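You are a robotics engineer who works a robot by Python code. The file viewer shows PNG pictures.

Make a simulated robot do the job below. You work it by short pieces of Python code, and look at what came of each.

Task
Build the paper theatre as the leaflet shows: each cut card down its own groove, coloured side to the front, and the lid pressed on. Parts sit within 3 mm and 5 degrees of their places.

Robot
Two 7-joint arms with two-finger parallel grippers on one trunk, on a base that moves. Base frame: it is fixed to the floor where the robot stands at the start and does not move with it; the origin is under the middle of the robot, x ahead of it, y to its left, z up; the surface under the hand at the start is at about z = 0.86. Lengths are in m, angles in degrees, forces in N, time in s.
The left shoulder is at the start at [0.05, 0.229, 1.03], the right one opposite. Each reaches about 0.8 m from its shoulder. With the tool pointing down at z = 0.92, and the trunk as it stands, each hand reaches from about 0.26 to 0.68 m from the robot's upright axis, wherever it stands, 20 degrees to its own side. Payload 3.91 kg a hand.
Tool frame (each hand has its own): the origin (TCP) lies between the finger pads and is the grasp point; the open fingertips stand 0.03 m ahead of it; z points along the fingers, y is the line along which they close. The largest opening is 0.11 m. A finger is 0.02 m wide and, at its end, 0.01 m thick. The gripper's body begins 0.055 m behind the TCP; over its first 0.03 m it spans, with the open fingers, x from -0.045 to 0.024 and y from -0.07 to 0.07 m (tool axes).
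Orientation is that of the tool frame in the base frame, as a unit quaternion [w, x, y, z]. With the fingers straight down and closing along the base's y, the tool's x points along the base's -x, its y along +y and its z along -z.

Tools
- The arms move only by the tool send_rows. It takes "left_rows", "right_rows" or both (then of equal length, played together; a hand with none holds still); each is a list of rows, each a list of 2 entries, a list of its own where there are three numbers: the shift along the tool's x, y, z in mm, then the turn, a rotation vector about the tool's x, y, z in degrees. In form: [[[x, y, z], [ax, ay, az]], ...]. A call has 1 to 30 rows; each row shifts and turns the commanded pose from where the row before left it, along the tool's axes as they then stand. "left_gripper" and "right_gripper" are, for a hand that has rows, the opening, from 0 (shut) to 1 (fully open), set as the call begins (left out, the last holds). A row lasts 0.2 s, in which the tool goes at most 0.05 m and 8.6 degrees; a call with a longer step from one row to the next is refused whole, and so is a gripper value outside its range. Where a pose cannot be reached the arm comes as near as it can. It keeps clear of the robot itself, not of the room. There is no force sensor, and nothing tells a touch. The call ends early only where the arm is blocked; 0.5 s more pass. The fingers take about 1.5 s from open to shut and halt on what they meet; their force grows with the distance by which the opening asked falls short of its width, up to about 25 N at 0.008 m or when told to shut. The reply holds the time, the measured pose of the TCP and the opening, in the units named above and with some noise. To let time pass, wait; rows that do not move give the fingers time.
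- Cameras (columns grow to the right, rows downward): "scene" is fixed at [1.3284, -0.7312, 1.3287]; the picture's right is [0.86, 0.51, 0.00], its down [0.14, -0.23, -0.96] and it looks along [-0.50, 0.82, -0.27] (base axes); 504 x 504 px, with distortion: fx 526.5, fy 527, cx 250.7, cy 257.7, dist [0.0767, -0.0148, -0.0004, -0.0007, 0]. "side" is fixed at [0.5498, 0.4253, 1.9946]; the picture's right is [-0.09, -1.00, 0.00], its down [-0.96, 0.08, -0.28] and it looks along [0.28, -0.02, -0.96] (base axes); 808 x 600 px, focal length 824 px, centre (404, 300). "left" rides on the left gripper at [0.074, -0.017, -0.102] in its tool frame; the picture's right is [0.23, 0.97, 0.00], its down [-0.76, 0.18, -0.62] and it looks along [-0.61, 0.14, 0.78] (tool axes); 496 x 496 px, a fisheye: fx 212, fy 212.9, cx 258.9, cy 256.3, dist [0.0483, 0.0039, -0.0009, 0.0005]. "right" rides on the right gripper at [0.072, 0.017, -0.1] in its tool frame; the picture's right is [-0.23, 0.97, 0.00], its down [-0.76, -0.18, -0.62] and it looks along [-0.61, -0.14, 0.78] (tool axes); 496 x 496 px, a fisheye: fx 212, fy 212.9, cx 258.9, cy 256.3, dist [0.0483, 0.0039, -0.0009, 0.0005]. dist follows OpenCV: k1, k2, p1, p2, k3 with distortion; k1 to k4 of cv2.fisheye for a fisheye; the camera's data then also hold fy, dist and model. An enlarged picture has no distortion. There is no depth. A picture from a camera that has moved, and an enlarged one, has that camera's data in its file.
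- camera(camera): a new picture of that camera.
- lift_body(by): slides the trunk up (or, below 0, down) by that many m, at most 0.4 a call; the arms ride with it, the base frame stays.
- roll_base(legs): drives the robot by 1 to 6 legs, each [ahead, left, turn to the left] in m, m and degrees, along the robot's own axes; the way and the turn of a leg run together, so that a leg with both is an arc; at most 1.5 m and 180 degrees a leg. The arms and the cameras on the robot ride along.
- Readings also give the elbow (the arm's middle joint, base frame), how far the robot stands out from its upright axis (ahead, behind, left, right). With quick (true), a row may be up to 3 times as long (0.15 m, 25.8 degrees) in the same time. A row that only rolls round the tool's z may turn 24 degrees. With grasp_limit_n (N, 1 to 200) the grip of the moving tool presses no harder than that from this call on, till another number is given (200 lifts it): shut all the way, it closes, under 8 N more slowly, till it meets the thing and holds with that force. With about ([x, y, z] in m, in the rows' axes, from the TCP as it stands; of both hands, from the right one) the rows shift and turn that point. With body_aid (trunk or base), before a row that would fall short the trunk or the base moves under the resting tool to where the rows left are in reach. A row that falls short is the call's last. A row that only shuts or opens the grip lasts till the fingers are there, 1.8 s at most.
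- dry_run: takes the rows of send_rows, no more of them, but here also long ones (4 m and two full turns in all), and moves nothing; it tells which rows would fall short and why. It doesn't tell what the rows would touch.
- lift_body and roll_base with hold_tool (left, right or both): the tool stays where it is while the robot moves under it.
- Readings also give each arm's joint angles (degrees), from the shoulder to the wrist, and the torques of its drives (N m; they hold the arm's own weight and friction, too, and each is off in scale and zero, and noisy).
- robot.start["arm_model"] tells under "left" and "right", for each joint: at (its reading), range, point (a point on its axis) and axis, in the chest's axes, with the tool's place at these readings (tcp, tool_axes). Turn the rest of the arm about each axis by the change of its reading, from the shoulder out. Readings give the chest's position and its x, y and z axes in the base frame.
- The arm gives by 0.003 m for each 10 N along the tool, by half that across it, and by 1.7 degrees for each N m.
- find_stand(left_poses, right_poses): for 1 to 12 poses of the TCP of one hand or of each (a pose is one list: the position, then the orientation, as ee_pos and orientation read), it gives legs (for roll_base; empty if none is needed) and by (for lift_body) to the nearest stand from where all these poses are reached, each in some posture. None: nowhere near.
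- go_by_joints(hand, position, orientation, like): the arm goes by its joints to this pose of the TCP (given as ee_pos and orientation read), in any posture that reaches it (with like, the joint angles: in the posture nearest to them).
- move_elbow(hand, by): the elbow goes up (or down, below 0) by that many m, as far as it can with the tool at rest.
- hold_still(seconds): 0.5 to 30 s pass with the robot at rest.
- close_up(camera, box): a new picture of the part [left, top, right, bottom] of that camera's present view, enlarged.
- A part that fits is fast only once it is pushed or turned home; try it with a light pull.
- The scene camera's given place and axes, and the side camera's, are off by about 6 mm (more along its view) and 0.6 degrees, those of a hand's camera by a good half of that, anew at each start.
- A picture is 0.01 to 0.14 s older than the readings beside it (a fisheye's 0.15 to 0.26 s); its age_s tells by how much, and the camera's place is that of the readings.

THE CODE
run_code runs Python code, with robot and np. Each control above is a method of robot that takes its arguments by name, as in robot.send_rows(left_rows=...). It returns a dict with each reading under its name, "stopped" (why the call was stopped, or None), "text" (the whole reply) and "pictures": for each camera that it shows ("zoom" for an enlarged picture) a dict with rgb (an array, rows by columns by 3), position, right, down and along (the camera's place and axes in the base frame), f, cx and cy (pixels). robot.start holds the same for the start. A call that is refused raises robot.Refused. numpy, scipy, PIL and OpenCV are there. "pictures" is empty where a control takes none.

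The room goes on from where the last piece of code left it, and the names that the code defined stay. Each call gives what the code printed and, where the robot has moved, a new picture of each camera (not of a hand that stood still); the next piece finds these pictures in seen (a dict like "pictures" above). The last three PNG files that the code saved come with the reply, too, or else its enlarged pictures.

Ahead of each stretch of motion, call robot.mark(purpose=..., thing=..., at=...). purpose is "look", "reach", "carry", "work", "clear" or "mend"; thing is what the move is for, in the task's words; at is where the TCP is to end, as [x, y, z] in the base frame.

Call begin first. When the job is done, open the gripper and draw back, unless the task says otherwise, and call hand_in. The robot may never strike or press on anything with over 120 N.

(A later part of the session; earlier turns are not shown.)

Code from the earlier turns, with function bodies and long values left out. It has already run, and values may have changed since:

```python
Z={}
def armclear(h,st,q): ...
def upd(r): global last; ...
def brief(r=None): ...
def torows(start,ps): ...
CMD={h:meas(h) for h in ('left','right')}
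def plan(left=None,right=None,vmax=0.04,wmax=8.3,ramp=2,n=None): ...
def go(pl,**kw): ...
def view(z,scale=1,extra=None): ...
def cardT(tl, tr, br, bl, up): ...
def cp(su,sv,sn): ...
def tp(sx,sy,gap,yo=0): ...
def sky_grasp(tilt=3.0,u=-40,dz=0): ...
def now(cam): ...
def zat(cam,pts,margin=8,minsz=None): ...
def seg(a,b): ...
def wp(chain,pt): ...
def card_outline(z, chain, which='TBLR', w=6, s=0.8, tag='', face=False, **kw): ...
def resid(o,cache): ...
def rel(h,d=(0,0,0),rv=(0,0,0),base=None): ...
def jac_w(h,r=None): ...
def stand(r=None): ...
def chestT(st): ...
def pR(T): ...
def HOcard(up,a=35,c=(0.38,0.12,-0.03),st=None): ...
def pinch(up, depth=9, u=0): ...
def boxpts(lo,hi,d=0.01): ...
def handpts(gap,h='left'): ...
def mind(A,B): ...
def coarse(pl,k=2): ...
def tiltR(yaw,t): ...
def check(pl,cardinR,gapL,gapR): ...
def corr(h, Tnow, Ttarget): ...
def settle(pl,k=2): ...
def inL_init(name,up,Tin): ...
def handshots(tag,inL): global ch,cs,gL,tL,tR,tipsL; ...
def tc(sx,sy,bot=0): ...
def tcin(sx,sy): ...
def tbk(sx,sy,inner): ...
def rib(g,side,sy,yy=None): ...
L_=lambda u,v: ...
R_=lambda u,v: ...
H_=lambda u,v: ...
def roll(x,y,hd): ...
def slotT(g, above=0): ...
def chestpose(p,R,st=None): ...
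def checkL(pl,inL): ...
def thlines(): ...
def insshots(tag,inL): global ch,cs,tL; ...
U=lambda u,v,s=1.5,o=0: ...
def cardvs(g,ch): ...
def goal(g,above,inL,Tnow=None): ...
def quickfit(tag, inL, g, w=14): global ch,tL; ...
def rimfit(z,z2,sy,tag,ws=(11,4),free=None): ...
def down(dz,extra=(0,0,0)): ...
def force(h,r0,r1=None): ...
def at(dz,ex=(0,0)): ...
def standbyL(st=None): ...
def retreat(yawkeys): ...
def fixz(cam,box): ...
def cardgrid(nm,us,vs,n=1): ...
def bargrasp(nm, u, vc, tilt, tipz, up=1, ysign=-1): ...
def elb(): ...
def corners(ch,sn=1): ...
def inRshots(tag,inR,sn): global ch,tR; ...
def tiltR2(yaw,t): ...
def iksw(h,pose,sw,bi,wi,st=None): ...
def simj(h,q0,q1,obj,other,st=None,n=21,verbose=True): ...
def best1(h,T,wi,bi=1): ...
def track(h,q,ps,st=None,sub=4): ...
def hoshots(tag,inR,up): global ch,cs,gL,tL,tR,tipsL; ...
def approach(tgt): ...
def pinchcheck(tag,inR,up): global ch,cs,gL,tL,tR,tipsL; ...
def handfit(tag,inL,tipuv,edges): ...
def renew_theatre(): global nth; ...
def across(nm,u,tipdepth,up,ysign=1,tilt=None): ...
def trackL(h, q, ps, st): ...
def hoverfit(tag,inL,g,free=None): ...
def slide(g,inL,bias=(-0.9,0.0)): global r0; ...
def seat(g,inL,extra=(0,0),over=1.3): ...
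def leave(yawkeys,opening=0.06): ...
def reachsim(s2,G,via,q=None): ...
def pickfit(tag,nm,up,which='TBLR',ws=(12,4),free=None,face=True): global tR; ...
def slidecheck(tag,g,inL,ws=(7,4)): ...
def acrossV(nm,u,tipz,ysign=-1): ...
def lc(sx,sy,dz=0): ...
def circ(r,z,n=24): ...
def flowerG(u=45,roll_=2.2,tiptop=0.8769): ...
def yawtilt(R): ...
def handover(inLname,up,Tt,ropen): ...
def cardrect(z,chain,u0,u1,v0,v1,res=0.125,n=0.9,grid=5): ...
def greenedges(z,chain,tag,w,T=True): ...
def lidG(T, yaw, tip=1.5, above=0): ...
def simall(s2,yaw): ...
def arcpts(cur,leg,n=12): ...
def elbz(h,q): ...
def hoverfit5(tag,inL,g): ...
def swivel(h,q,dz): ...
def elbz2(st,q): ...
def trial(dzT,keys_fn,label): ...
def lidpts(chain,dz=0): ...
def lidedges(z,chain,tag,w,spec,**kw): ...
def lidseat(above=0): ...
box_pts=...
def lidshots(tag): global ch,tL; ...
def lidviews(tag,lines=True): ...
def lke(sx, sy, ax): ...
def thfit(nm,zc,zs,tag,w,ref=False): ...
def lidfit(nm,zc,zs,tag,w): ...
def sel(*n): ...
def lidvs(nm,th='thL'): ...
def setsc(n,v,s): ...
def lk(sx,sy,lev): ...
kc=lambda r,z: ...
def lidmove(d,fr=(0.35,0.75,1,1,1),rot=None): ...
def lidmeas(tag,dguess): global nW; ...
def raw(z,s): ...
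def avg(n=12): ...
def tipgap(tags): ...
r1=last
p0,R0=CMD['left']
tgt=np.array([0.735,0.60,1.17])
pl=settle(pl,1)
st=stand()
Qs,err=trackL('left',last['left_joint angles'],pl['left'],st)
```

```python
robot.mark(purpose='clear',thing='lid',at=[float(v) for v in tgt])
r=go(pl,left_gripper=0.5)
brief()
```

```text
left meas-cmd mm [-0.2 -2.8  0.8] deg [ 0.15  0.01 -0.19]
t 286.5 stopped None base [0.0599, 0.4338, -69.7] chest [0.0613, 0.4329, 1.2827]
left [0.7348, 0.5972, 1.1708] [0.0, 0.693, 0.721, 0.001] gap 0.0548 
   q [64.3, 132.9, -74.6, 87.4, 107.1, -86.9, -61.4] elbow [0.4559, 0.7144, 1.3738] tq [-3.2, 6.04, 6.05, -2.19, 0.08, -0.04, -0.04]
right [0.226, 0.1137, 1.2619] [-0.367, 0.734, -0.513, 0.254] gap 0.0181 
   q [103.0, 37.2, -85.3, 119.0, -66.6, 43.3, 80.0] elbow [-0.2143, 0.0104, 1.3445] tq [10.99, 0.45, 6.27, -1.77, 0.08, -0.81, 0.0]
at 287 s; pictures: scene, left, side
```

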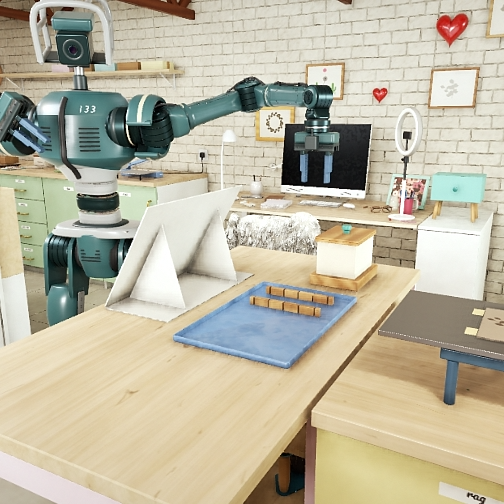

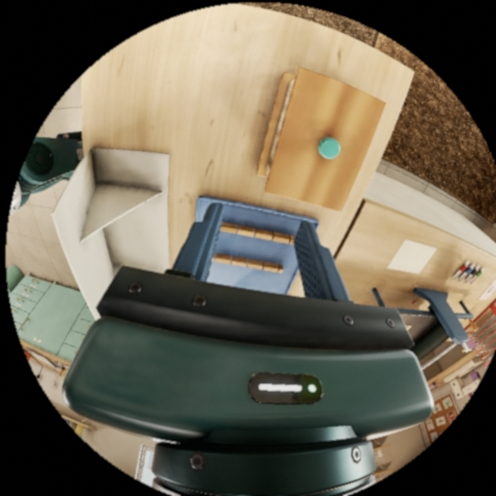

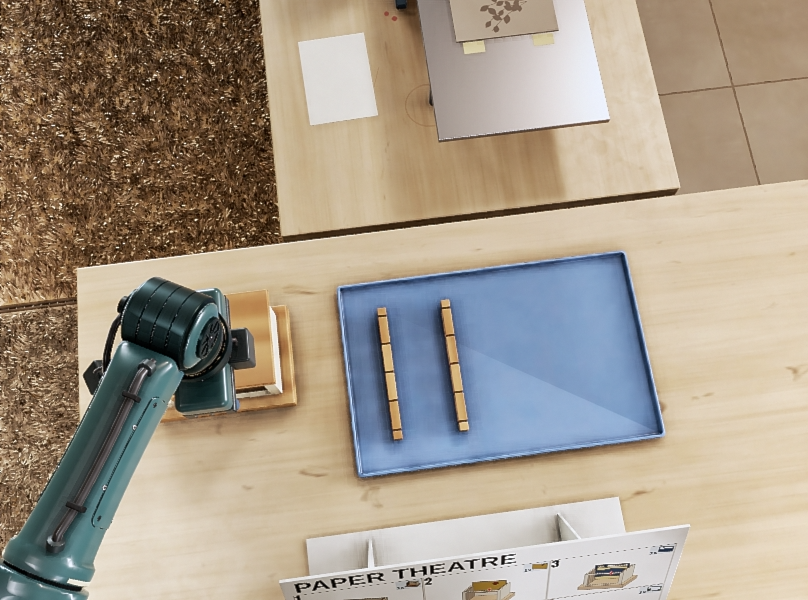

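```python
zc=zat('scene',box_pts,4); zs=zat('side',box_pts+[wp(['thL'],tc(-1,-1))-[0,0,0.10]],6)
def im(z):
    return z['rgb'] if isinstance(z,dict) and 'rgb' in z else z
prev=[k for k in Z if k.startswith('L1') and k.endswith('c')]
print(prev)
a=im(zc).astype(np.float32); b=im(Z[prev[-1]]).astype(np.float32)
import cv2
from PIL import Image
print(a.shape,b.shape)
Image.fromarray(np.hstack([b,a]).astype(np.uint8)).resize((a.shape[1]*3,int(a.shape[0]*1.5))).save('a.png')
ga=a.mean(2); gb=b.mean(2)
H,W=ga.shape
for name,(x0,y0,x1,y1) in {'lid band':(0.1,0.36,0.9,0.52),'base band':(0.05,0.62,0.95,0.9)}.items():
    s=(slice(int(y0*H),int(y1*H)),slice(int(x0*W),int(x1*W)))
    print(name,cv2.phaseCorrelate(np.ascontiguousarray(gb[s]),np.ascontiguousarray(ga[s]),cv2.createHanningWindow(ga[s].shape[::-1],cv2.CV_32F)))
zl=robot.close_up(camera='left',box=[240,55,400,215])['pictures']['zoom']
Image.fromarray(zl['rgb']).resize((900,900)).save('b.png')
Image.fromarray(im(zs).astype(np.uint8)).save('c.png')
```

```text
['L1c', 'L10c', 'L11c', 'L12c']
(504, 504, 3) (504, 504, 3)
lid band ((0.35944035881450986, 0.4225600817781796), 0.5179090016427118)
base band ((0.019833584586223196, 0.04654282526794873), 0.8038141608238221)
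at 287 s; pictures: a.png, b.png, c.png
```

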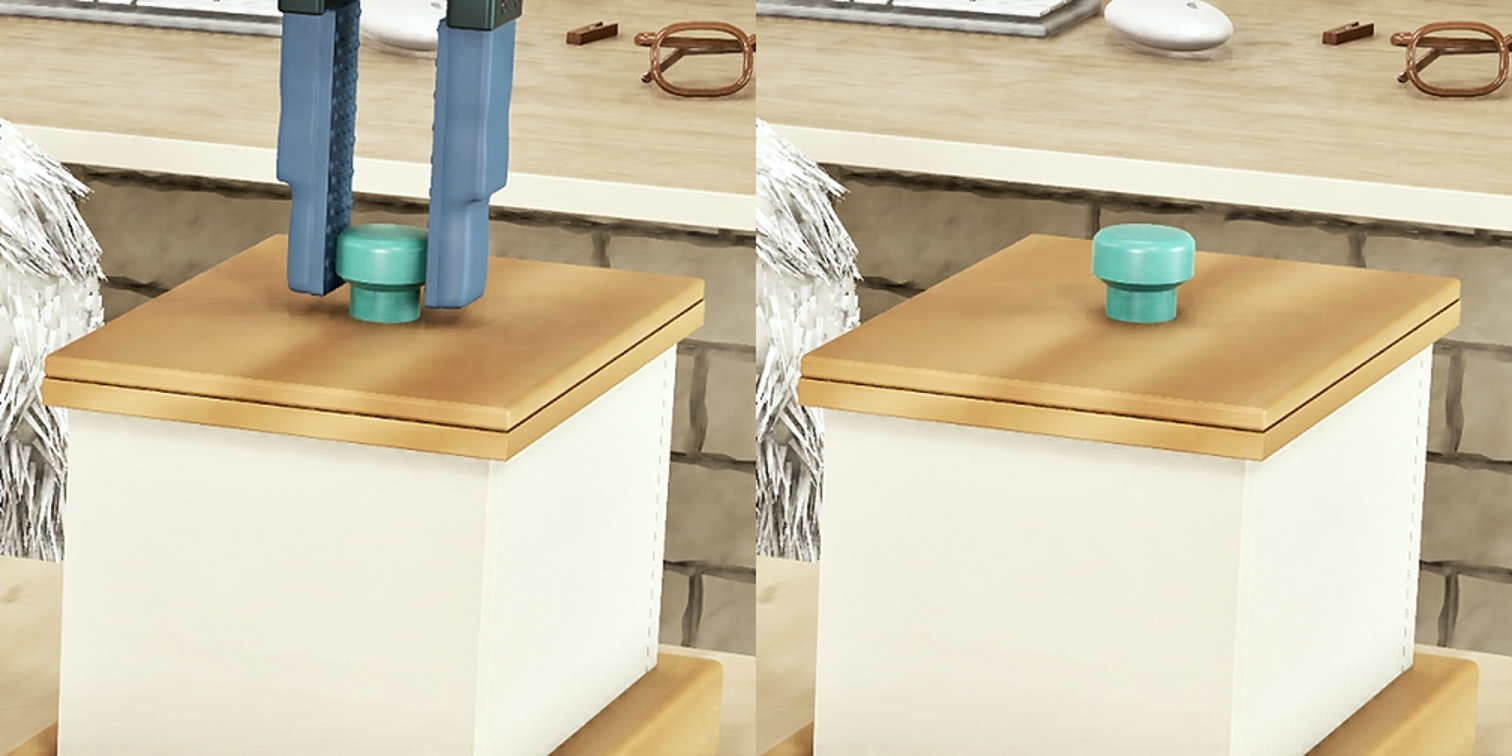

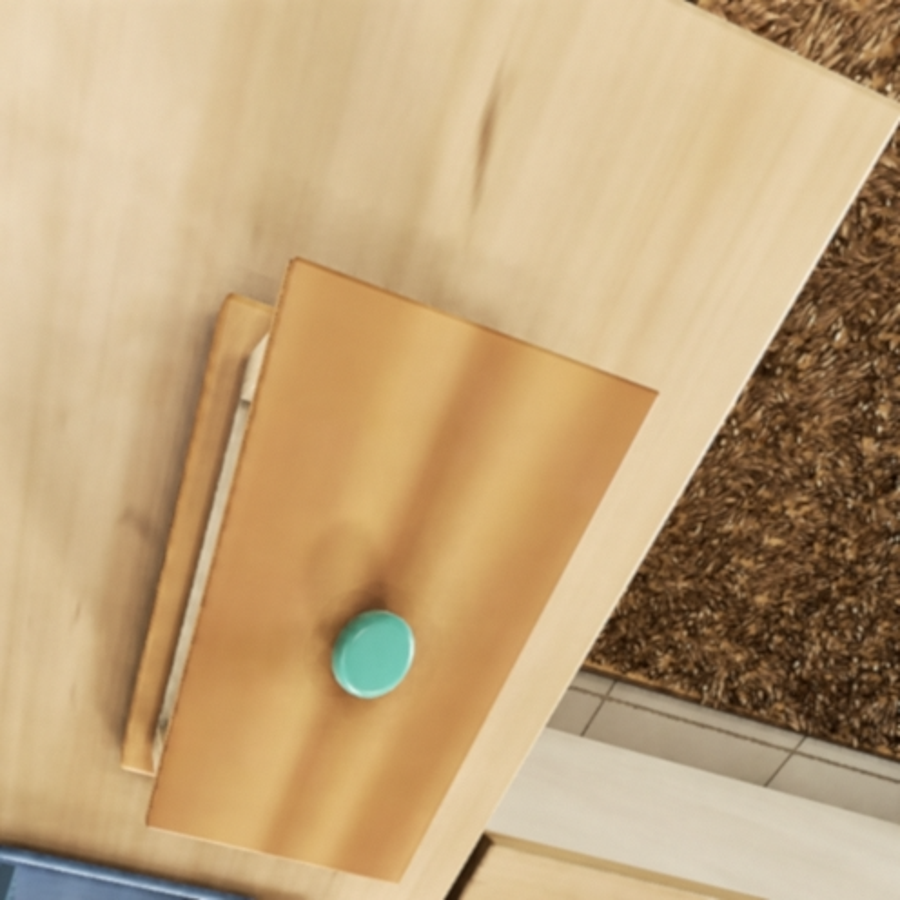

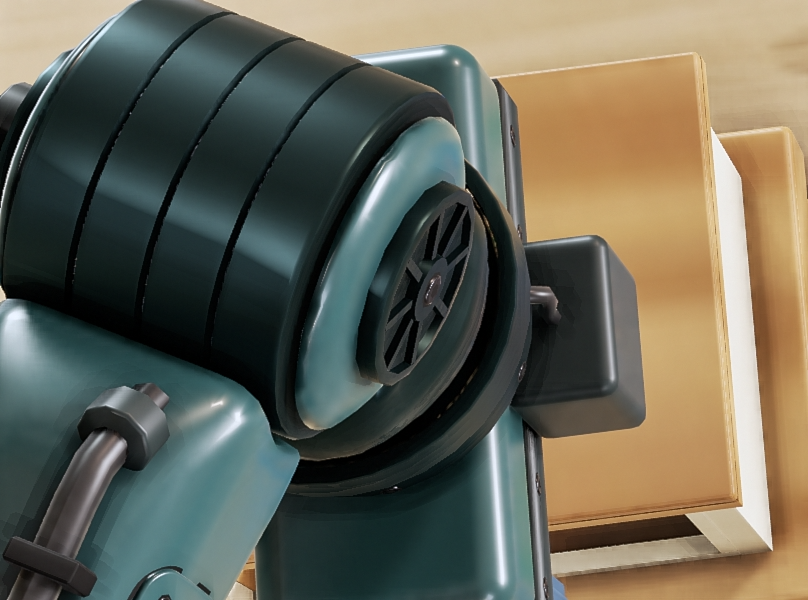

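```python
from scipy import ndimage as ndi
Z['L13c']=zc
def shift(a,b,box):
    x0,y0,x1,y1=box
    A=ndi.gaussian_filter(a,1.0); B=ndi.gaussian_filter(b,1.0)
    yy,xx=np.mgrid[y0:y1,x0:x1].astype(float)
    gy,gx=np.gradient(B); d=np.zeros(2)
    for _ in range(8):
        Aw=ndi.map_coordinates(A,[yy+d[1],xx+d[0]],order=3)
        b0=B[y0:y1,x0:x1]
        M=np.stack([gx[y0:y1,x0:x1].ravel(),gy[y0:y1,x0:x1].ravel(),b0.ravel()-b0.mean(),np.ones(b0.size)],1)
        s=np.linalg.lstsq(M,(Aw-b0).ravel(),rcond=None)[0]; d-=s[:2]
    return d.round(2)
G={k:im(Z[k]).astype(float).mean(2) for k in Z if k.startswith('L') and k.endswith('c')}
boxes={'lid corner L':(22,225,70,256),'lid corner R':(440,176,478,203),'lid corner N':(315,262,365,289),'knob':(232,186,280,218),'wall corner':(300,296,360,330),'base':(420,430,490,470)}
print(list(G))
for k in G:
    print(k,{n:tuple(shift(G[k],G['L13c'],b)) for n,b in boxes.items()} if k!='L13c' else '')
z6=robot.close_up(camera='scene',box=[335,226,378,269])['pictures']['zoom']
Image.fromarray(z6['rgb']).resize((1008,1008),Image.LANCZOS).save('a.png')
```

```text
['L1c', 'L2c', 'L3c', 'L4c', 'L5c', 'L6c', 'L7c', 'L8c', 'L9c', 'L10c', 'L11c', 'L12c', 'L13c']
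L1c {'lid corner L': (np.float64(7.99), np.float64(-3.92)), 'lid corner R': (np.float64(-1.56), np.float64(2.64)), 'lid corner N': (np.float64(-2.19), np.float64(5.39)), 'knob': (np.float64(-5.33), np.float64(-2.11)), 'wall corner': (np.float64(-1.82), np.float64(0.33)), 'base': (np.float64(-0.79), np.float64(0.03))}
L2c {'lid corner L': (np.float64(-1.15), np.float64(-3.84)), 'lid corner R': (np.float64(0.56), np.float64(-3.89)), 'lid corner N': (np.float64(6.14), np.float64(-1.99)), 'knob': (np.float64(-3.26), np.float64(1.96)), 'wall corner': (np.float64(-1.51), np.float64(-0.24)), 'base': (np.float64(-0.81), np.float64(0.03))}
L3c {'lid corner L': (np.float64(-3.29), np.float64(1.85)), 'lid corner R': (np.float64(-1.16), np.float64(5.29)), 'lid corner N': (np.float64(-3.65), np.float64(1.99)), 'knob': (np.float64(-1.78), np.float64(0.8)), 'wall corner': (np.float64(-0.63), np.float64(-2.41)), 'base': (np.float64(-0.81), np.float64(0.03))}
L4c {'lid corner L': (np.float64(-1.68), np.float64(-2.73)), 'lid corner R': (np.float64(-1.2), np.float64(-2.61)), 'lid corner N': (np.float64(-1.6), np.float64(-2.83)), 'knob': (np.float64(-15.27), np.float64(-3.01)), 'wall corner': (np.float64(-1.65), np.float64(-2.74)), 'base': (np.float64(-0.84), np.float64(0.02))}
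L5c {'lid corner L': (np.float64(-1.0), np.float64(0.3)), 'lid corner R': (np.float64(-0.83), np.float64(0.29)), 'lid corner N': (np.float64(-1.05), np.float64(0.38)), 'knob': (np.float64(-16.17), np.float64(-0.02)), 'wall corner': (np.float64(-0.91), np.float64(0.32)), 'base': (np.float64(-0.86), np.float64(0.01))}
L6c {'lid corner L': (np.float64(0.48), np.float64(-4.08)), 'lid corner R': (np.float64(1.04), np.float64(-3.57)), 'lid corner N': (np.float64(0.96), np.float64(-4.29)), 'knob': (np.float64(-14.45), np.float64(-4.77)), 'wall corner': (np.float64(0.87), np.float64(-4.35)), 'base': (np.float64(0.02), np.float64(0.0))}
L7c {'lid corner L': (np.float64(5.66), np.float64(-5.44)), 'lid corner R': (np.float64(-4.66), np.float64(-3.09)), 'lid corner N': (np.float64(8.58), np.float64(-2.87)), 'knob': (np.float64(-4.32), np.float64(-3.44)), 'wall corner': (np.float64(-1.44), np.float64(0.25)), 'base': (np.float64(0.02), np.float64(0.01))}
L8c {'lid corner L': (np.float64(0.74), np.float64(-2.84)), 'lid corner R': (np.float64(1.21), np.float64(-2.61)), 'lid corner N': (np.float64(0.87), np.float64(-2.72)), 'knob': (np.float64(-14.39), np.float64(-3.04)), 'wall corner': (np.float64(0.73), np.float64(-2.68)), 'base': (np.float64(0.01), np.float64(-0.01))}
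L9c {'lid corner L': (np.float64(-0.03), np.float64(0.06)), 'lid corner R': (np.float64(-0.06), np.float64(0.07)), 'lid corner N': (np.float64(-0.05), np.float64(0.05)), 'knob': (np.float64(-16.0), np.float64(-0.26)), 'wall corner': (np.float64(-0.2), np.float64(0.17)), 'base': (np.float64(0.03), np.float64(-0.0))}
L10c {'lid corner L': (np.float64(-0.02), np.float64(0.09)), 'lid corner R': (np.float64(-0.01), np.float64(-0.03)), 'lid corner N': (np.float64(-0.06), np.float64(0.03)), 'knob': (np.float64(-15.87), np.float64(-0.21)), 'wall corner': (np.float64(-0.23), np.float64(0.19)), 'base': (np.float64(-0.01), np.float64(-0.01))}
L11c {'lid corner L': (np.float64(-0.06), np.float64(0.0)), 'lid corner R': (np.float64(-0.04), np.float64(0.02)), 'lid corner N': (np.float64(-0.05), np.float64(0.04)), 'knob': (np.float64(-10.83), np.float64(-0.08)), 'wall corner': (np.float64(-0.24), np.float64(0.18)), 'base': (np.float64(0.01), np.float64(0.01))}
L12c {'lid corner L': (np.float64(-0.01), np.float64(-0.0)), 'lid corner R': (np.float64(0.05), np.float64(-0.01)), 'lid corner N': (np.float64(-0.04), np.float64(0.04)), 'knob': (np.float64(-0.9), np.float64(0.3)), 'wall corner': (np.float64(-0.01), np.float64(-0.0)), 'base': (np.float64(0.01), np.float64(-0.01))}
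L13c 
at 287 s; pictures: a.png
```

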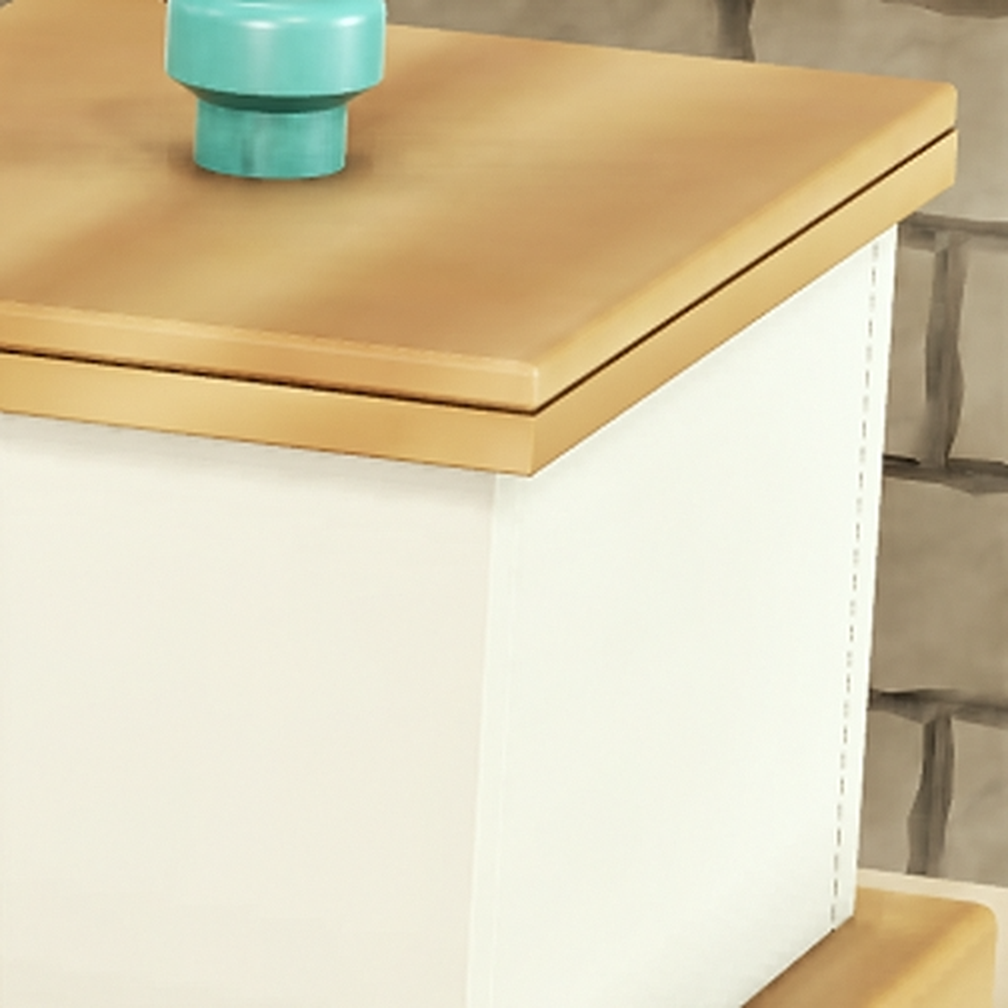

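Request:
hand_in()

```text
Handed in.
```

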